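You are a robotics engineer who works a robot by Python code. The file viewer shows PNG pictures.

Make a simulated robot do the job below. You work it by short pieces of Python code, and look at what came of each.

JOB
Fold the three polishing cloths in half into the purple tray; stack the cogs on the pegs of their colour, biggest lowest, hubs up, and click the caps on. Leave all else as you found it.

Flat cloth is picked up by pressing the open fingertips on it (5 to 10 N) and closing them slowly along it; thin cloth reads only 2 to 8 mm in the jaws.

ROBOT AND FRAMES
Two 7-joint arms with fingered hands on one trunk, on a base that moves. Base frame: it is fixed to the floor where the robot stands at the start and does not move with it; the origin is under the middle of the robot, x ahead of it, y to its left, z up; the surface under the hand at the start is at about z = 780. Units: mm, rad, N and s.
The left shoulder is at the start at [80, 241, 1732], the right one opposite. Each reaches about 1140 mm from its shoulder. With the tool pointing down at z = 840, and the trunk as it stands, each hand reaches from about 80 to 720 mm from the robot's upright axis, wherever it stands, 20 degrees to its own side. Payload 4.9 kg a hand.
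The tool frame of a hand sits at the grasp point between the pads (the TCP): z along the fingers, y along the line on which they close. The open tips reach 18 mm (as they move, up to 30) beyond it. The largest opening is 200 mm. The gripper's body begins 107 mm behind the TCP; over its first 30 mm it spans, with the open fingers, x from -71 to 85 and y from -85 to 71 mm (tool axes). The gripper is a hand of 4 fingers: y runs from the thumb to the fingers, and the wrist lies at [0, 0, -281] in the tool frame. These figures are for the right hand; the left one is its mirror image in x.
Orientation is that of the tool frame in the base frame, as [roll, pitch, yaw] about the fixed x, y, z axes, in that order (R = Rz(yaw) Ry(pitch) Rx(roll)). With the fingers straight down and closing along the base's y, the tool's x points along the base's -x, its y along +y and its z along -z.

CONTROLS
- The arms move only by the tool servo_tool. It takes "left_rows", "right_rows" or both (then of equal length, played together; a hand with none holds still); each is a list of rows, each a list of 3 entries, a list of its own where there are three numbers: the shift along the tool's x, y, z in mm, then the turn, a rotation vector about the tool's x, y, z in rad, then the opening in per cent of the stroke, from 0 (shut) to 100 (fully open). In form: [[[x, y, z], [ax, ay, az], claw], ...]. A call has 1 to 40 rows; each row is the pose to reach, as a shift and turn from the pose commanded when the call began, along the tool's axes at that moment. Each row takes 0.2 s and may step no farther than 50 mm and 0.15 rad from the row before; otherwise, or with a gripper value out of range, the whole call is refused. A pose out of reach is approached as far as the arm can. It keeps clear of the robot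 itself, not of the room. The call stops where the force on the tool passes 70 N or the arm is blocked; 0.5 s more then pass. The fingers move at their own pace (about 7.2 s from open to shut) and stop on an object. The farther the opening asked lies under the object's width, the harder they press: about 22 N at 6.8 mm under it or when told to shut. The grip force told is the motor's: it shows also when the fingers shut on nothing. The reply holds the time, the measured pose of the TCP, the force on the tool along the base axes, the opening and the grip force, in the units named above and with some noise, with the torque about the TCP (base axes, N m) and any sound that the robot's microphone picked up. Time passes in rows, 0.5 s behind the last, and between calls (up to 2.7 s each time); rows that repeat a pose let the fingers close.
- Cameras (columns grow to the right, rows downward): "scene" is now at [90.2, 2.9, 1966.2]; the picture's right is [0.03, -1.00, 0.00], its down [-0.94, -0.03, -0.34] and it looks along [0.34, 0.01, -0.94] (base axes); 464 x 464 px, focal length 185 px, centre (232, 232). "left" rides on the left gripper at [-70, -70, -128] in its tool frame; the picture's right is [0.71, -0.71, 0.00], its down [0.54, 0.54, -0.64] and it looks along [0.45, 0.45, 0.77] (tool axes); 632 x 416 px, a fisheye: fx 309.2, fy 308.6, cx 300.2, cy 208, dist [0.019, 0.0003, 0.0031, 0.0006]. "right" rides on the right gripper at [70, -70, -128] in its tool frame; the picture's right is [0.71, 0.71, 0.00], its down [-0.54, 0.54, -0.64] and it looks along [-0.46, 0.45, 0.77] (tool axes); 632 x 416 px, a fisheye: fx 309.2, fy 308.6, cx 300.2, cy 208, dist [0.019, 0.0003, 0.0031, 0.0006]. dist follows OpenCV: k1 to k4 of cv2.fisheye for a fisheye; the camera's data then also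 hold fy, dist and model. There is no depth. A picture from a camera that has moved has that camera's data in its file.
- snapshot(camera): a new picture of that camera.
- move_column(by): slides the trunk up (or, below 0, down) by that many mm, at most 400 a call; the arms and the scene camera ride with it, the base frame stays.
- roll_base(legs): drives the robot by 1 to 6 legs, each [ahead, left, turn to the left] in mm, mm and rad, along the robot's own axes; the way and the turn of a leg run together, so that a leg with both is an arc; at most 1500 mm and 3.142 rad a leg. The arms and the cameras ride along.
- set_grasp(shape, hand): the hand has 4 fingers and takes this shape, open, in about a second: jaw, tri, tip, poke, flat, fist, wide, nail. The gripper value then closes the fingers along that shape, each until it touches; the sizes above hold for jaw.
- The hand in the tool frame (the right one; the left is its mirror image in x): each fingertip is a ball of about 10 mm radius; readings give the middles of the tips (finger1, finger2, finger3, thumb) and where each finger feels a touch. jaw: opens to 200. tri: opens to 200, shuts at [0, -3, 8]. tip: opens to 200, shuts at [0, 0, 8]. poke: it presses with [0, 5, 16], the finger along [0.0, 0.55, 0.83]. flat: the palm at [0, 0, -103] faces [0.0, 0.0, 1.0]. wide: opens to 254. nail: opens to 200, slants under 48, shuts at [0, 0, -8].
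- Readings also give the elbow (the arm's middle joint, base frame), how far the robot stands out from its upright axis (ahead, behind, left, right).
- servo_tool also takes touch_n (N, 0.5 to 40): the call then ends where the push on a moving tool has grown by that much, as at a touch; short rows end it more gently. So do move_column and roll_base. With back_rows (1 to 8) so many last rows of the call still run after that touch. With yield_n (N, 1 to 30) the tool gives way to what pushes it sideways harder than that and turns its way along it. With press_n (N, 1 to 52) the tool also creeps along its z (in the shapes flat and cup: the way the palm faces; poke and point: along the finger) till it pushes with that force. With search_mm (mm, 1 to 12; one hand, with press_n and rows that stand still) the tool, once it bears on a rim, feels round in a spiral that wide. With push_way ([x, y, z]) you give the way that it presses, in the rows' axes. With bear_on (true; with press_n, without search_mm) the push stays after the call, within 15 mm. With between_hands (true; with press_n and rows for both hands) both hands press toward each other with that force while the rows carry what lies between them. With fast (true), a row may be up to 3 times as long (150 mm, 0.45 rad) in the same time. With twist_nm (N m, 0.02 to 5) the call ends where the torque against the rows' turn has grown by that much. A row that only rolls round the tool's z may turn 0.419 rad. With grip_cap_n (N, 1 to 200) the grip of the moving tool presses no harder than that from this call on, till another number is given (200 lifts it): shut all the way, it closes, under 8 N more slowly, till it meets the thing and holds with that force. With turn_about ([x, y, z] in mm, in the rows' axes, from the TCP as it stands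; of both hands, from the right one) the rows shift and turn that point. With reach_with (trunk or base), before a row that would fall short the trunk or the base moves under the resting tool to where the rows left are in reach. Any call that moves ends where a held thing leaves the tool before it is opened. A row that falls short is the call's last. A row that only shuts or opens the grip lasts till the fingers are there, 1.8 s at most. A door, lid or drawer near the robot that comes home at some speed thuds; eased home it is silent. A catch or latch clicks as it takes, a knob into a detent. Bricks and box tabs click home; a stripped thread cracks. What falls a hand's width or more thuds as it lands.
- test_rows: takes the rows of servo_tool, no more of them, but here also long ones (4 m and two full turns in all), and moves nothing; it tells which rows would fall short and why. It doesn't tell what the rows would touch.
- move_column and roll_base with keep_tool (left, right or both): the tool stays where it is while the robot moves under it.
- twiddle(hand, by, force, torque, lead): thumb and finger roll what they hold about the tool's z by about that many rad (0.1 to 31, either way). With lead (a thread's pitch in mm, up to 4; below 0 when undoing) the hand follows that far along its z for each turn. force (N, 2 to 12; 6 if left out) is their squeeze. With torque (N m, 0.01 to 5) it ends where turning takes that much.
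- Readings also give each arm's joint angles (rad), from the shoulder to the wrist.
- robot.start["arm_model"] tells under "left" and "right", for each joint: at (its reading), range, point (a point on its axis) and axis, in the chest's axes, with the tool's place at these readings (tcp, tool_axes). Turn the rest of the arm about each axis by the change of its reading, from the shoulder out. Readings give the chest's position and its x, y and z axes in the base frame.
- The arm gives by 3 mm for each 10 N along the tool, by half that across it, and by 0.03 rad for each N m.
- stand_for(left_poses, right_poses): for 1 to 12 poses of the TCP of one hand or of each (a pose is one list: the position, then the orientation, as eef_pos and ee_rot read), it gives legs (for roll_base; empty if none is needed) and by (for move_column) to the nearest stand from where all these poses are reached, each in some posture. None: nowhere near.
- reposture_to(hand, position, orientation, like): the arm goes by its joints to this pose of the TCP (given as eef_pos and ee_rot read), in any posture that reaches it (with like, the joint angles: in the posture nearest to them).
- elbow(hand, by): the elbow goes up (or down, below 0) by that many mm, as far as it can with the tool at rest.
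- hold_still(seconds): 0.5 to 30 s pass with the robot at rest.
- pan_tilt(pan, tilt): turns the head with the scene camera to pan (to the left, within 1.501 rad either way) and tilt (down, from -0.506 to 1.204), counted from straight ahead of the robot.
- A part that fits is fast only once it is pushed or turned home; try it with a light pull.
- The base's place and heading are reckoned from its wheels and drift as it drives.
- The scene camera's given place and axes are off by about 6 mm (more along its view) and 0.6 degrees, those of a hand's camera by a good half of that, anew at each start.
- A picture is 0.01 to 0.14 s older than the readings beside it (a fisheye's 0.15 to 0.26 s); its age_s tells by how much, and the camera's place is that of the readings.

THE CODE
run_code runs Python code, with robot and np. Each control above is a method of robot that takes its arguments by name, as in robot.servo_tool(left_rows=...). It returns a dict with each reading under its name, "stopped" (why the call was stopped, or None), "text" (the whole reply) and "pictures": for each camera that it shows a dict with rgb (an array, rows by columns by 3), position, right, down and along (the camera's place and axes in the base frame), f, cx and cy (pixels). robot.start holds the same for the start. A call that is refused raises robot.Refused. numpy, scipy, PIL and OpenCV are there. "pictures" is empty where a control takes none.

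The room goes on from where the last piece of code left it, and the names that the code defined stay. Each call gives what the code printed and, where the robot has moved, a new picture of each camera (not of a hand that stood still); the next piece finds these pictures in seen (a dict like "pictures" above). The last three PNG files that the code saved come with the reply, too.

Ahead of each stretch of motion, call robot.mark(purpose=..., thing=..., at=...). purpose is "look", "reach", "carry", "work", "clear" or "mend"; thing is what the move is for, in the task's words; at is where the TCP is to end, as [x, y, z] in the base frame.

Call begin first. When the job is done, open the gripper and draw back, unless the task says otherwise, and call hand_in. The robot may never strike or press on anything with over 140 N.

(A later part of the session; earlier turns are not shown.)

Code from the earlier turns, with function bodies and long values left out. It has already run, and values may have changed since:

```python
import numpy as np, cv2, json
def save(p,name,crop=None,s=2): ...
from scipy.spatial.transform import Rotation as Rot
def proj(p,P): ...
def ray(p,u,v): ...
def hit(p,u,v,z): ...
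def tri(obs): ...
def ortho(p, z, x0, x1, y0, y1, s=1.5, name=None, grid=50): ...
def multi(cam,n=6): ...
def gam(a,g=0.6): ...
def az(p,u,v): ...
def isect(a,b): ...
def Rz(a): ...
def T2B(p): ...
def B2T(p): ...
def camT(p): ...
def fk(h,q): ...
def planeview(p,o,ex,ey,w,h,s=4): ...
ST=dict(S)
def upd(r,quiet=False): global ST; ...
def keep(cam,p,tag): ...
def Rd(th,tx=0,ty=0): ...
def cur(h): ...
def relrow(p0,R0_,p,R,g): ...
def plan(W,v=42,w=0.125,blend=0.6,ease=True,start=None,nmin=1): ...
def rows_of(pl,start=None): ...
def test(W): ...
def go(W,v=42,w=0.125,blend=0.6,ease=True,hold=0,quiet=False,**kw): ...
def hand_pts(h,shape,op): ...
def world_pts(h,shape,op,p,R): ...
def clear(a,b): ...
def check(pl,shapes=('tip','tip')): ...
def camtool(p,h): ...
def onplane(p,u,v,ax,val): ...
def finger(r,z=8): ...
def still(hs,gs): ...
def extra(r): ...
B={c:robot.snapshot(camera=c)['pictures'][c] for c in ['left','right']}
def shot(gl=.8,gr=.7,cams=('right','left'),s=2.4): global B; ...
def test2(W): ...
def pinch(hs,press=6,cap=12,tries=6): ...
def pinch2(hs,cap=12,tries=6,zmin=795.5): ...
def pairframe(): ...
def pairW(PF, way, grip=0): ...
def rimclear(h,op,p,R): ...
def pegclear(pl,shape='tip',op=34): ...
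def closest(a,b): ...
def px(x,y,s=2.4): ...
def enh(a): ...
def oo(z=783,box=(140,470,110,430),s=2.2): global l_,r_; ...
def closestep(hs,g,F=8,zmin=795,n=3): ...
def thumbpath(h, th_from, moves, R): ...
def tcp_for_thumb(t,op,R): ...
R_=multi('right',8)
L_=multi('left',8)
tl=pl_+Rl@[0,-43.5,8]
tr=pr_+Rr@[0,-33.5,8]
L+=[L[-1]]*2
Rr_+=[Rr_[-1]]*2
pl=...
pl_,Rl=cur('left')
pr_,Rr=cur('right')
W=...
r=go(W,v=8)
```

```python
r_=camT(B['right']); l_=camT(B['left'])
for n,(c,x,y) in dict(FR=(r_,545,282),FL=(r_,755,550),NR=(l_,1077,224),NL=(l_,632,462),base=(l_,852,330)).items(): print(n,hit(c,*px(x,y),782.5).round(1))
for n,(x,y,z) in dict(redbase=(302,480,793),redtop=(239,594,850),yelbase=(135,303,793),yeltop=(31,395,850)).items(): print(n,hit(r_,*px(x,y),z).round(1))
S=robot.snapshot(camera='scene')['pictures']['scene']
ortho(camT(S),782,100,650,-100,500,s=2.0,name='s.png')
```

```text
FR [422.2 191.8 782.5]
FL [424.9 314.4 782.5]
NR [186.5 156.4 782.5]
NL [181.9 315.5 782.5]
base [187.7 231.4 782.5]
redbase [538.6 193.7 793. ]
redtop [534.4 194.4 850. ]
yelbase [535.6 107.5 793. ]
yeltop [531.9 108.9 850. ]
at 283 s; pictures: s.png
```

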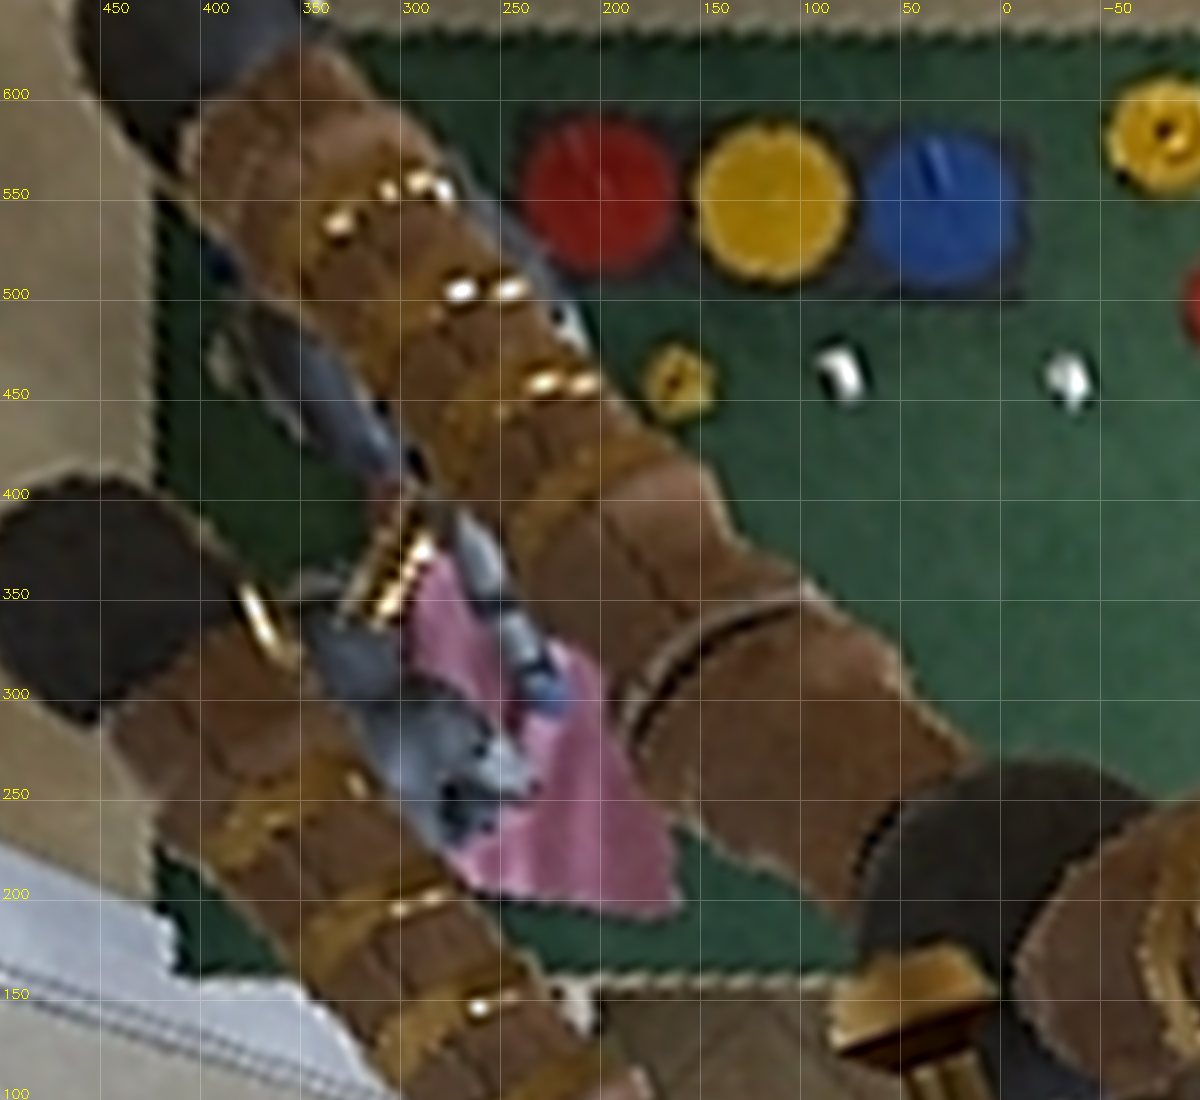

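```python
robot.mark(purpose='mend',thing='pink polishing cloth',at=T2B(np.array([208,301.,804])).tolist())
W={'left':[((208,282,840),Rd(13),0),((208,295,820),Rd(13),0),((208,302,805),Rd(13),0)],
   'right':[((389,239,845),Rd(13),0),((389,244,838),Rd(13),0),((389,246,834),Rd(13),0)]}
pl=plan(W,13); check(pl)
r=go(W,v=13,quiet=True)
Rf=Rd(13,8)
W={'left':[((208,304,806),Rd(13),12),((208,303,820),Rd(13,2),26),((208,272,826),Rf,26),((208,268,823),Rf,26)]}
pl=plan(W,9,.06); check(pl)
r=go(W,v=9,w=.06)
print(r['left_fingertips'],r['right_fingertips']); extra(r); shot(); oo(box=(140,470,80,430))
```

```text
rows 7 min hands/far wall/left wall/table [-2. 88. 40.  4.] [6 5 6 6]
rows 8 min hands/far wall/left wall/table [ 1. 88. 33.  8.] [0 0 1 0]
t=287.6 stopped=None
 left T[208.  268.5 822.4] F[0.5 0.7 0.9] open 51.0 grip 0.0
 right T[388.7 246.1 833.6] F[-1.2 -0.7 -0.6] open 17.3 grip 11.7
[[-146.5, -0.5, -12.2], [0.1, 35.6, 8.1], [146.2, 0.1, -12.5], [-0.2, -35.9, 7.7]] [[116.5, -0.3, 6.3], [0.0, 14.7, 3.8], [-115.1, -0.2, 6.3], [-0.6, -5.6, 4.6]]
[]
at 288 s; pictures: scene, right, left, r.png, l.png, o.png
```

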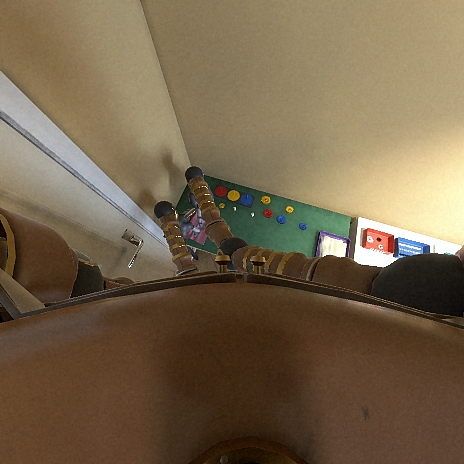

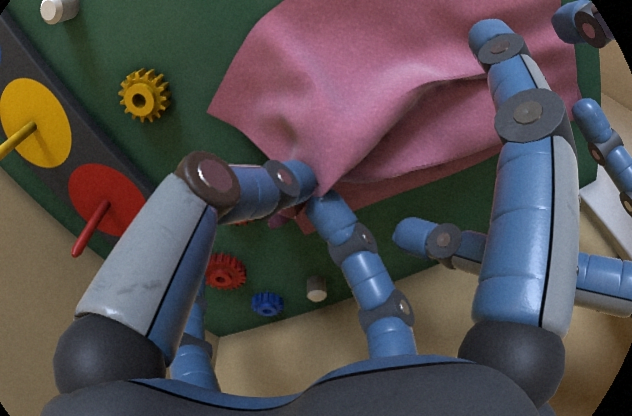

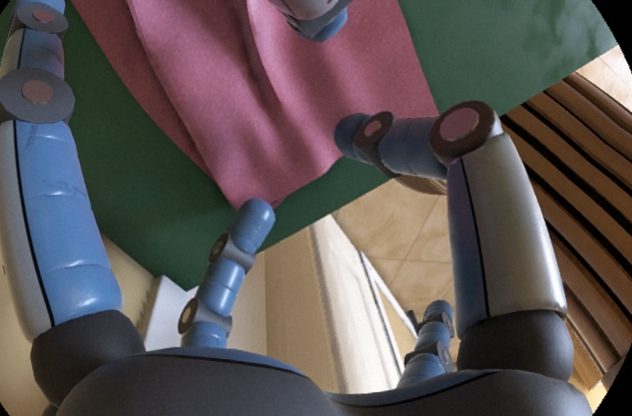

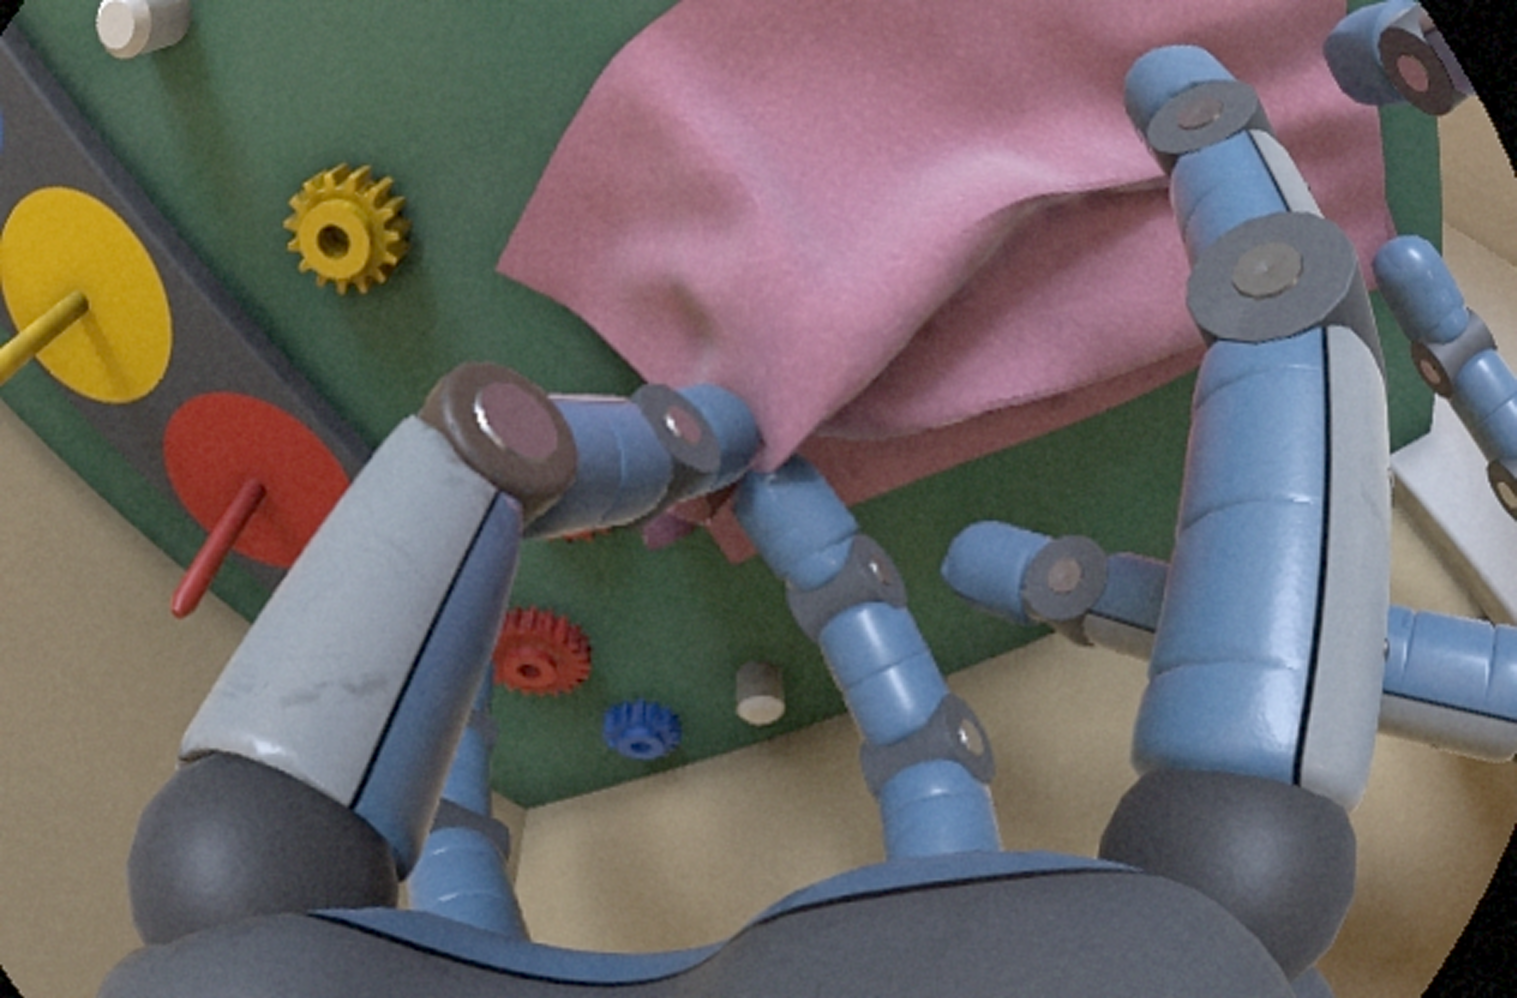

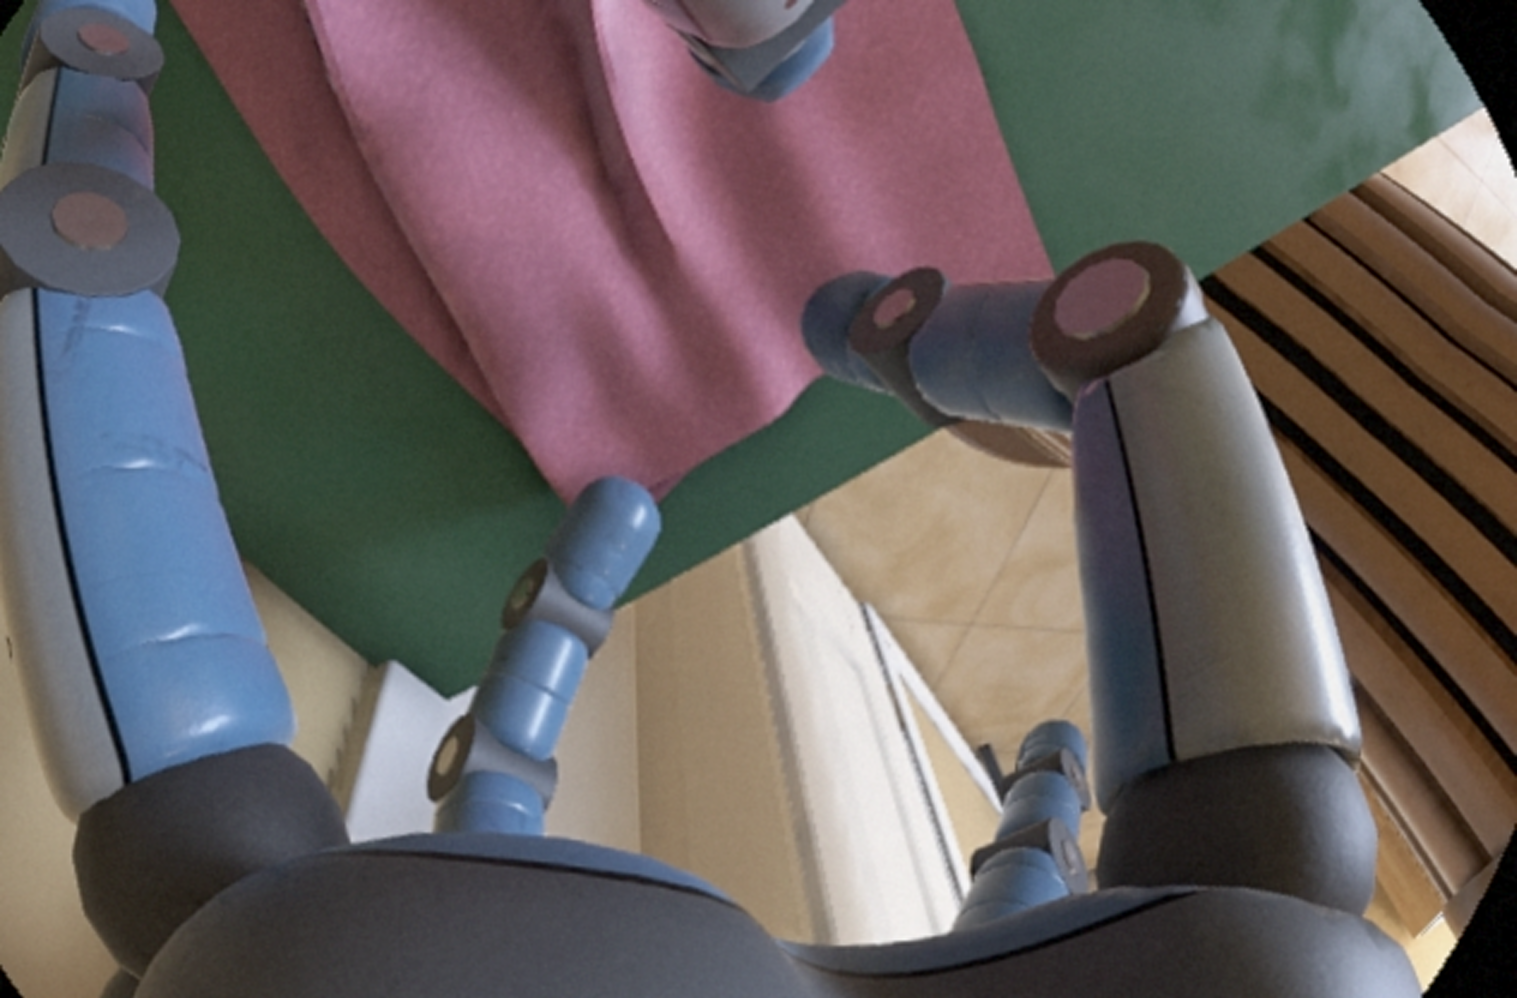

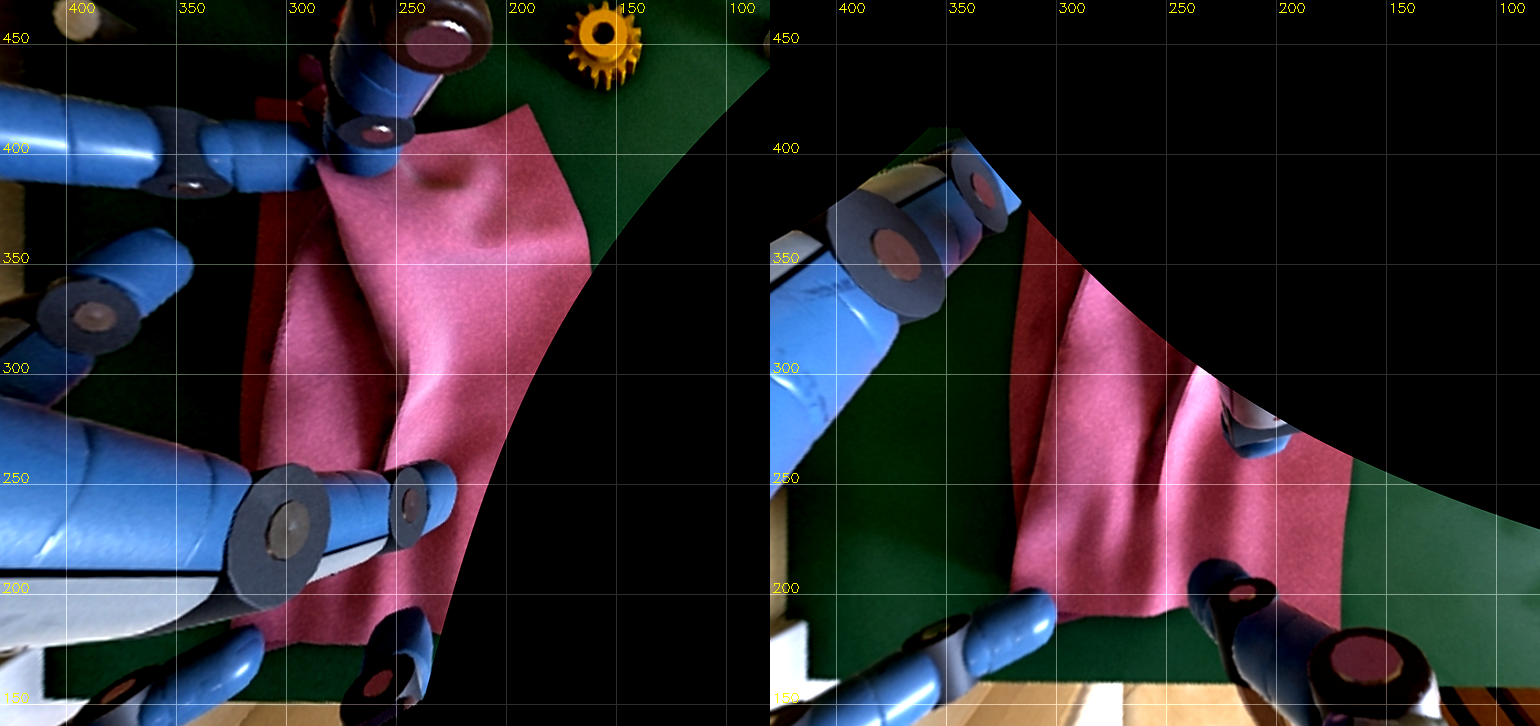

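```python
robot.mark(purpose='reach',thing='pink polishing cloth',at=T2B(np.array([209,287.,803])).tolist())
Rp=Rd(13,-3)
W={'left':[((209,287,819),Rp,20),((209,287.5,806),Rp,20)]}
r=go(W,v=8,w=.07,quiet=True)
r=upd(robot.servo_tool(**still(['left'],[20]*6),press_n=8)); extra(r); print(r['left_fingertips'])
robot.mark(purpose='work',thing='pink polishing cloth',at=T2B(np.array([211,275.,802])).tolist())
pl_,Rl=cur('left'); L=[]
for i in range(1,6):
    op=40-5.2*i; L.append([[0,-2.4*i,1.6],[0,0,0],op/2])
r=upd(robot.servo_tool(left_rows=L,grip_cap_n=12))
print(r['left_fingertips']); extra(r); shot(); oo(box=(140,470,80,430))
```

```text
t=290.4 stopped=None
 left T[208.8 287.2 801.3] F[-1.2 -1.   5.1] open 40.1 grip 0.1
 right T[388.6 245.8 833.7] F[-1.2 -0.7 -0.6] open 17.3 grip 11.9
[]
[[-146.5, -0.5, -12.2], [-0.2, 29.7, 8.3], [146.2, 0.1, -12.5], [0.1, -28.6, 8.8]]
t=292.4 stopped=stopped in row 5 (left hand): the held thing left the tool; the commanded pose is now the measured one
 left T[211.5 275.6 797.8] F[-0.2  0.4  2.4] open 14.3 grip 11.5
 right T[388.9 246.1 833.5] F[-1.  -0.  -0.8] open 17.3 grip 12.2
[[-138.8, 0.5, -7.2], [-0.2, 7.7, 2.9], [138.6, -0.5, -7.5], [0.0, -11.0, 5.6]]
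[]
at 293 s; pictures: scene, left, r.png, l.png, o.png
```

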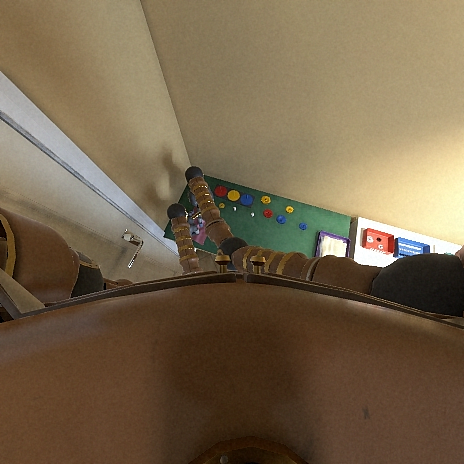

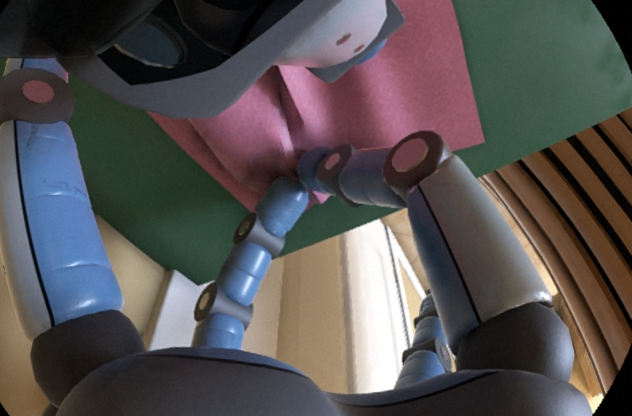

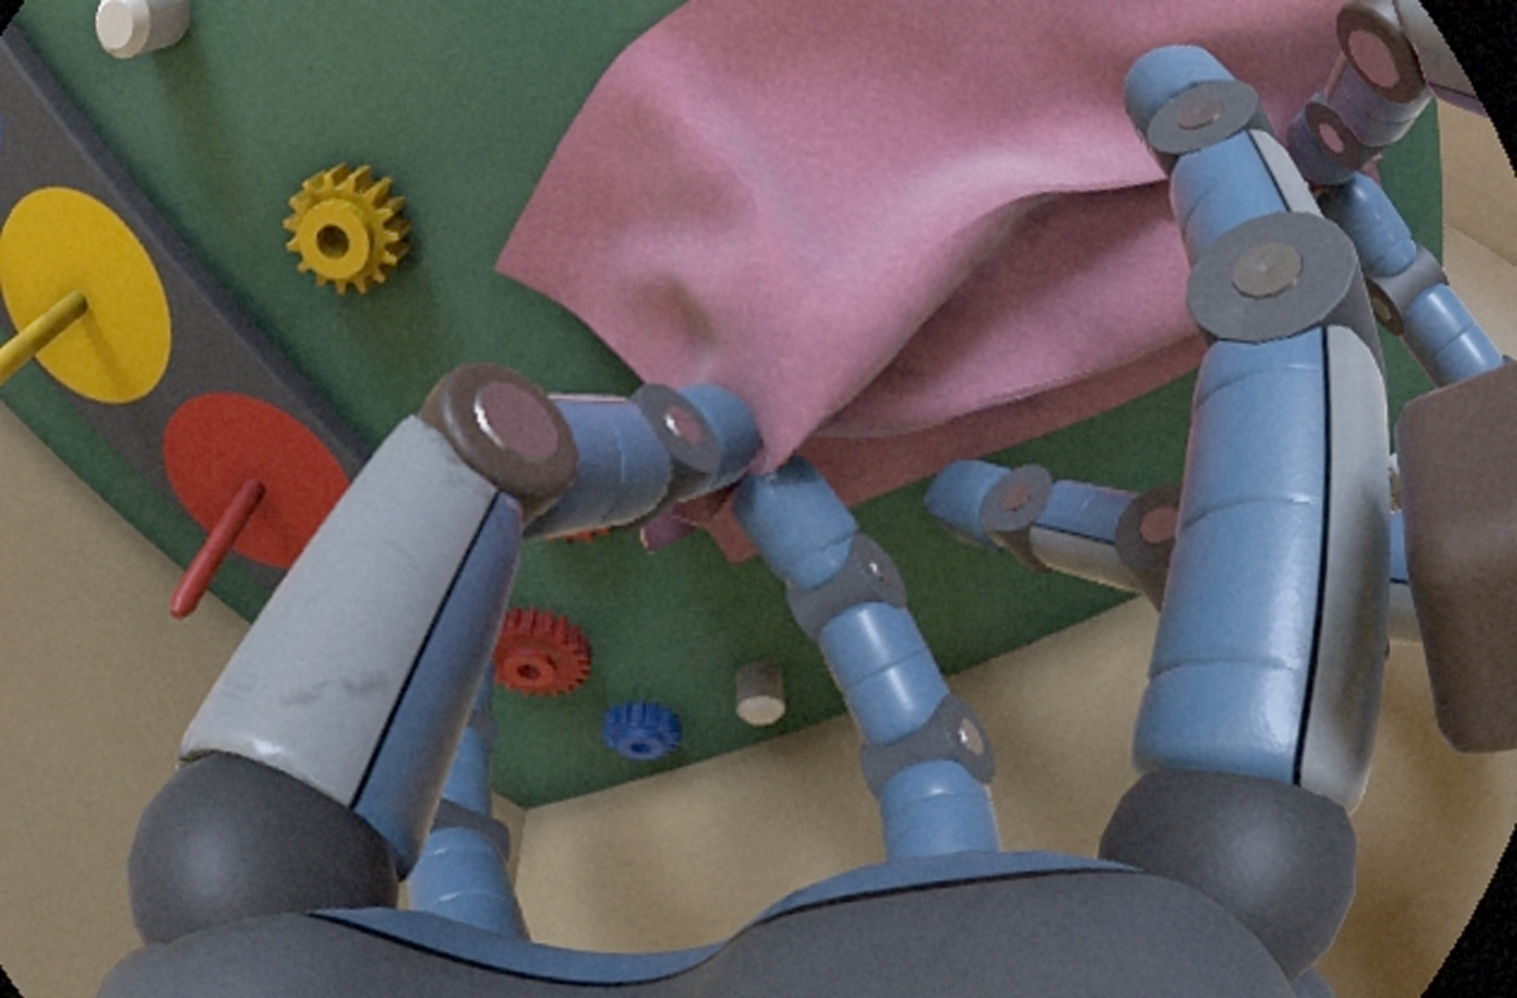

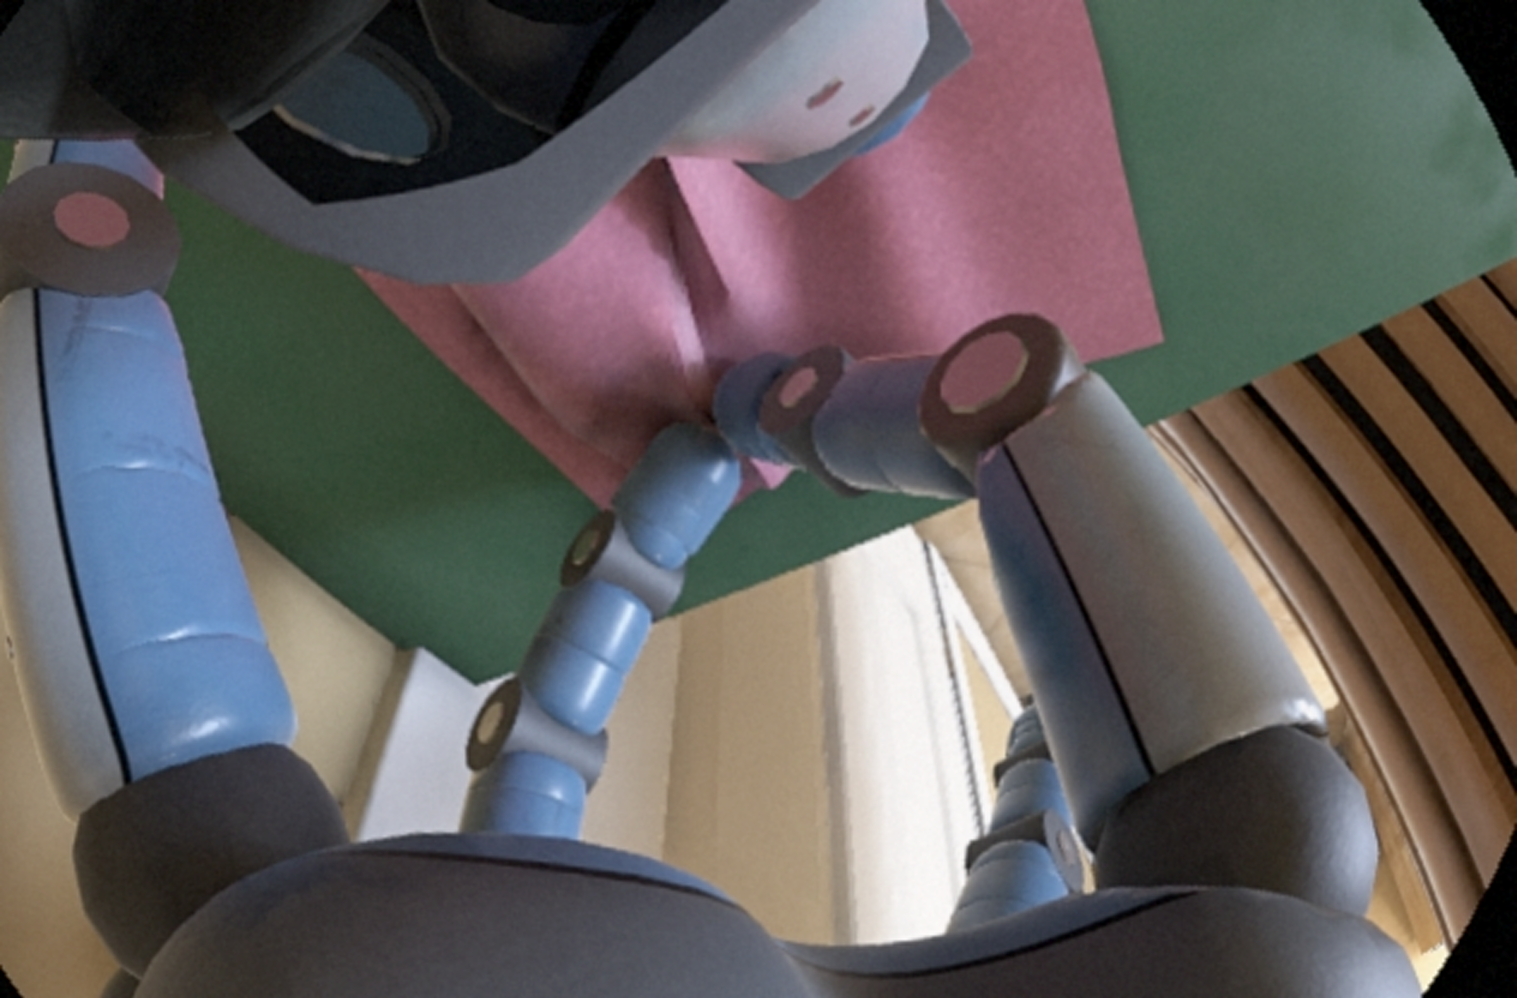

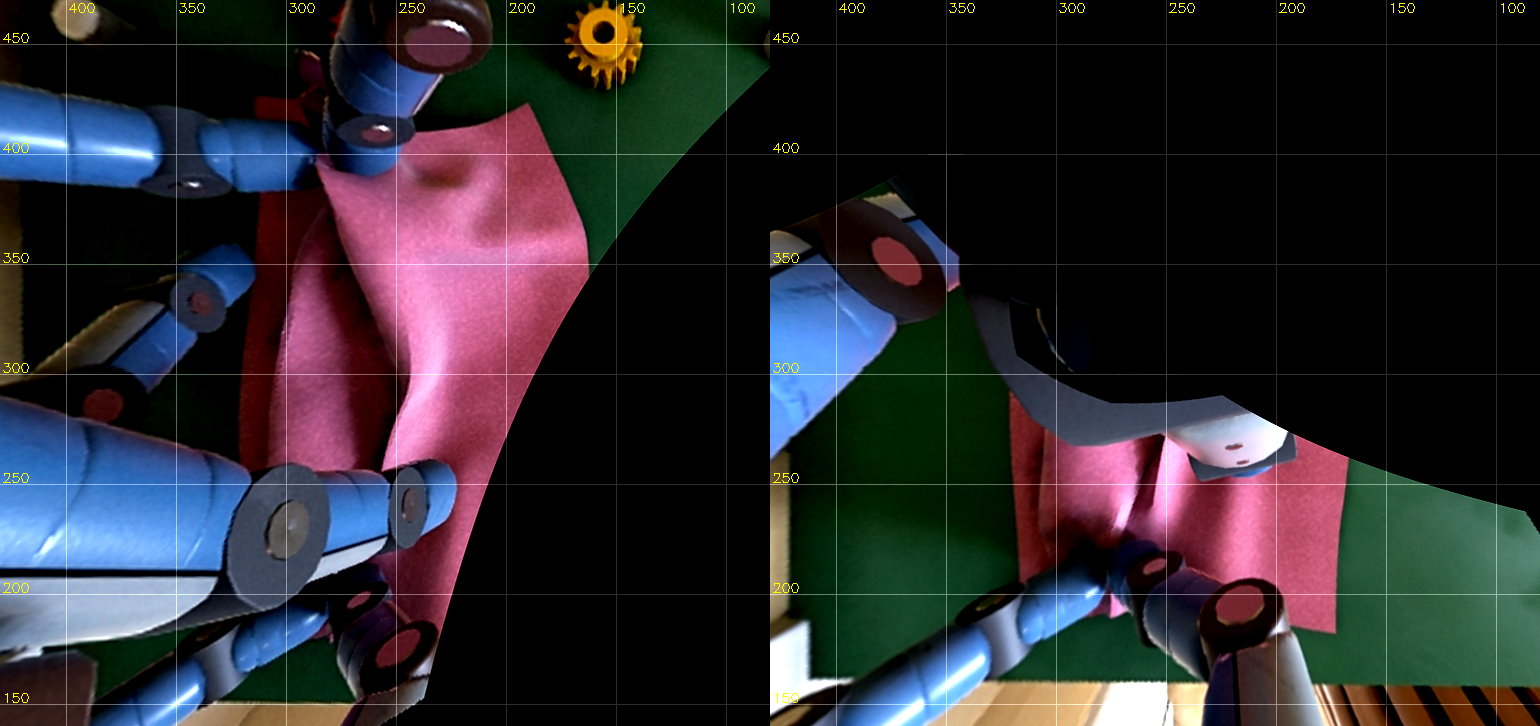

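```python
R_=multi('right',8); L_=multi('left',8)
save(gam(R_['rgb'],.6),'r.png',(500,10,632,150),7)
save(gam(L_['rgb'],.7),'l.png',(220,100,380,250),7)
print(ST['text'])
```

```text
time_s: 292.4
left_eef_pos: [125.5, 324.0, 797.8]
left_ee_rot: [3.095, -0.003, -2.632]
left_ft_force: [-0.3, 0.3, 2.4]
left_ft_torque: [-0.29, 0.12, 0.12]
left_opening: 14.3
left_gripper_force: 11.5
left_shape: tip
left_fingertips: [[-138.8, 0.5, -7.2], [-0.2, 7.7, 2.9], [138.6, -0.5, -7.5], [0.0, -11.0, 5.6]]
left_joint angles: [0.991, -0.363, -0.675, 1.854, -0.269, -1.546, 1.159]
left_elbow: [-126.0, -13.0, 1123.0]
right_eef_pos: [304.0, 345.5, 833.5]
right_ee_rot: [-3.14, -0.003, -2.63]
right_ft_force: [-1.0, -0.3, -0.8]
right_ft_torque: [0.07, -0.32, 0.0]
right_opening: 17.3
right_gripper_force: 12.2
right_shape: tip
right_fingertips: [[116.5, -0.3, 6.3], [0.0, 14.7, 3.8], [-115.1, -0.2, 6.3], [-0.6, -5.6, 4.6]]
right_joint angles: [-1.161, 0.62, 0.906, 1.019, -0.478, -1.449, -1.089]
right_elbow: [97.0, -6.0, 1203.0]
left joints allow a turn about the tool's z of: [4.538, -1.571]
trunk travel left (down, up): [-570.0, 270.0]
robot x, y, heading: [-84.9, -129.7, 0.579]
stands out: [710.0, 300.0, 350.0, 350.0]
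chest position: [-84.7, -125.8, 1551.9]
chest axes: [[0.8391, 0.5439, -0.0027], [-0.5439, 0.8391, -0.0013], [0.0016, 0.0025, 1.0]]
head pan, tilt: [0.031, 1.22]
stopped in row 5 (left hand): the held thing left the tool; the commanded pose is now the measured one
at 293 s; pictures: r.png, l.png
```

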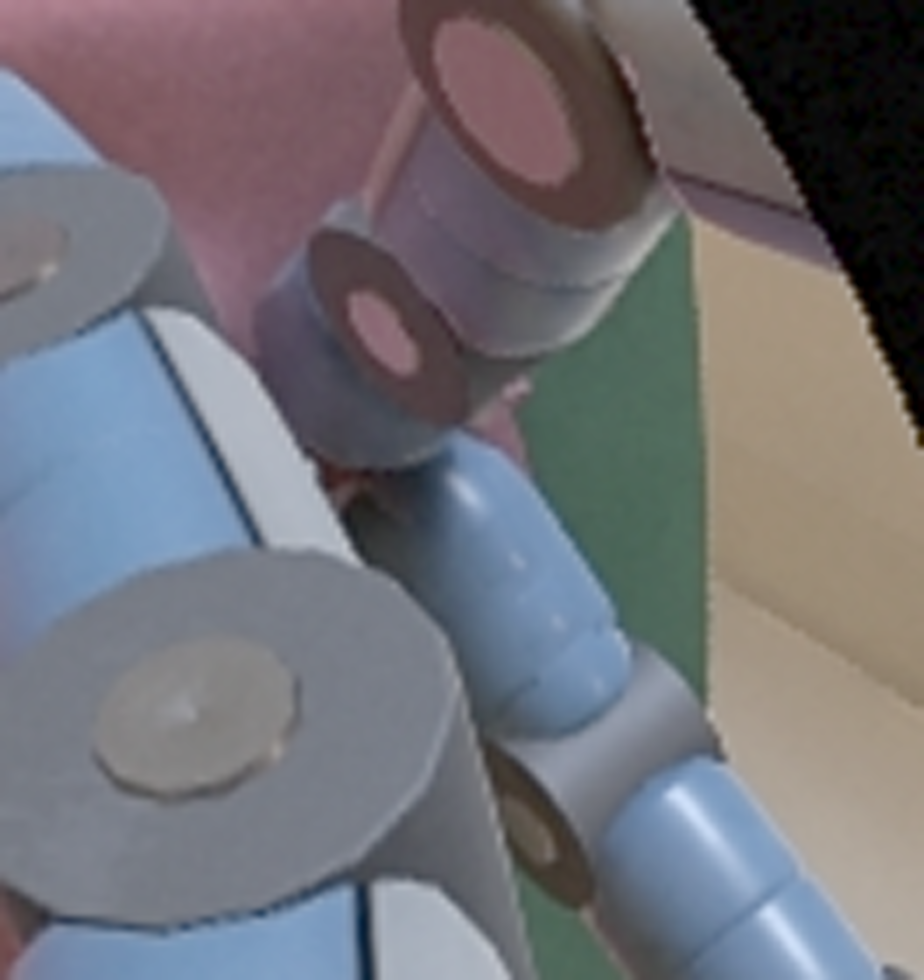

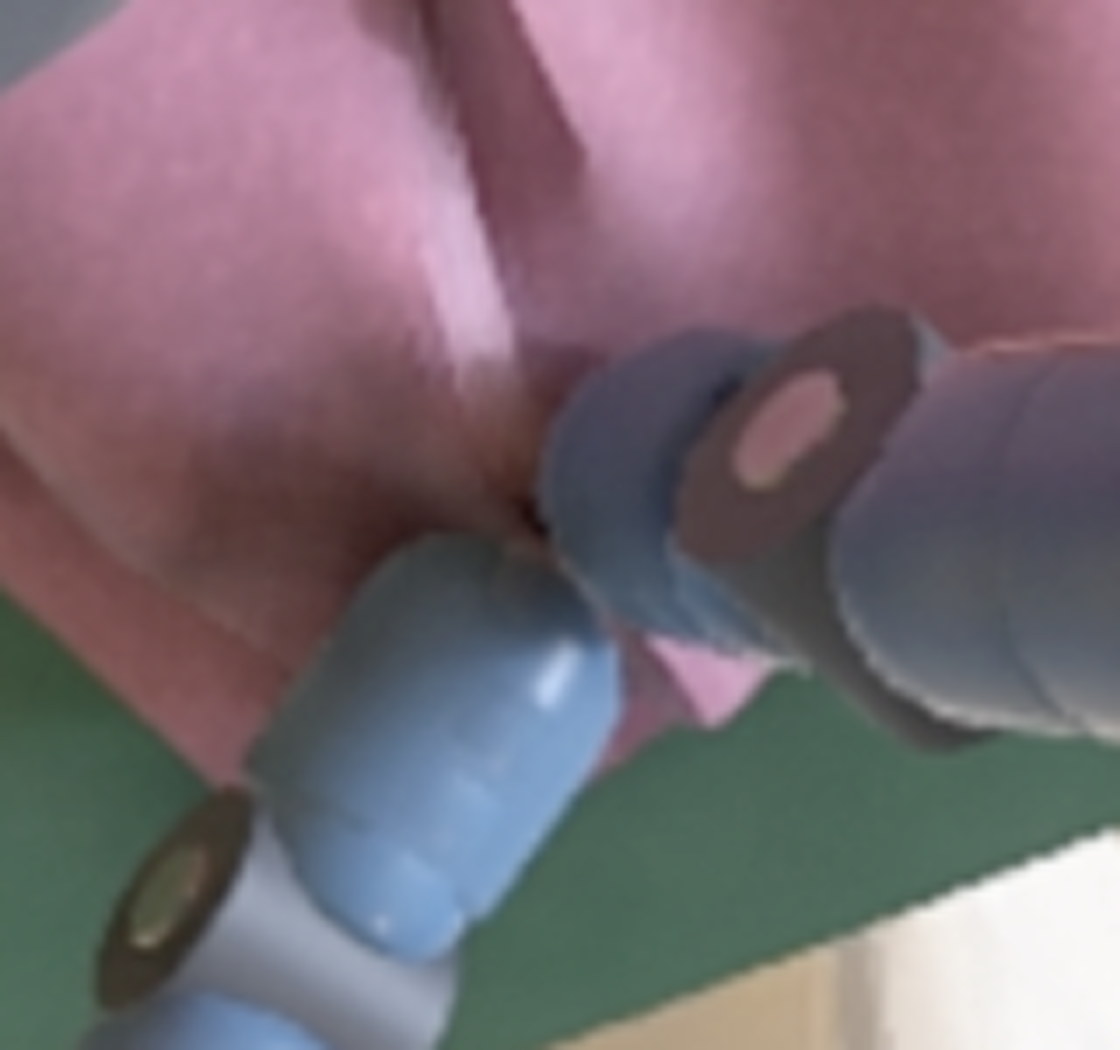

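```python
robot.mark(purpose='mend',thing='pink polishing cloth',at=T2B(np.array([211,262.,803])).tolist())
def tcp_for_f2(t,op,R): return np.array(t,float)-R@np.array([0,(10+op/2),8])
Rf=Rd(13,7)
W={'left':[((211,276,807),Rd(13,1),14),(tcp_for_f2((205,297,803),28,Rf),Rf,14),(tcp_for_f2((205,298,795),28,Rf),Rf,14)]}
pl=plan(W,6,.05); print(check(pl)[:,0].round())
r=go(W,v=6,w=.05,quiet=True); print(r['stopped'])
if not r['stopped']:
    robot.mark(purpose='work',thing='pink polishing cloth',at=T2B(np.array([212,260.,803])).tolist())
    pl_,Rl=cur('left')
    L=[[[0,0,0],[0,0,0],14.]]*5+[relrow(pl_,Rl,pl_+np.array([2*f,-19*f,0]),Rl,14) for f in(.2,.45,.7,.9,1)]
    r=upd(robot.servo_tool(left_rows=L,press_n=8))
print(r['left_fingertips']); extra(r); shot(); oo(box=(140,470,80,430))
```

```text
rows 7 min hands/far wall/left wall/table [-16.  88.  55.  -1.] [0 0 6 0]
[-16. -12.  -7.  -1.   1.  -1.  -2.]
None
t=296.9 stopped=None
 left T[213.  259.2 805.6] F[-0.1  2.8  7.1] open 26.2 grip 0.1
 right T[388.6 246.1 833.6] F[-1.1  0.  -0.8] open 17.3 grip 12.4
[[-144.8, 0.2, -13.1], [-1.5, 25.7, 9.0], [145.7, -0.2, -12.8], [-0.8, -23.6, 7.9]]
[]
at 298 s; pictures: scene, left, r.png, l.png, o.png
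```

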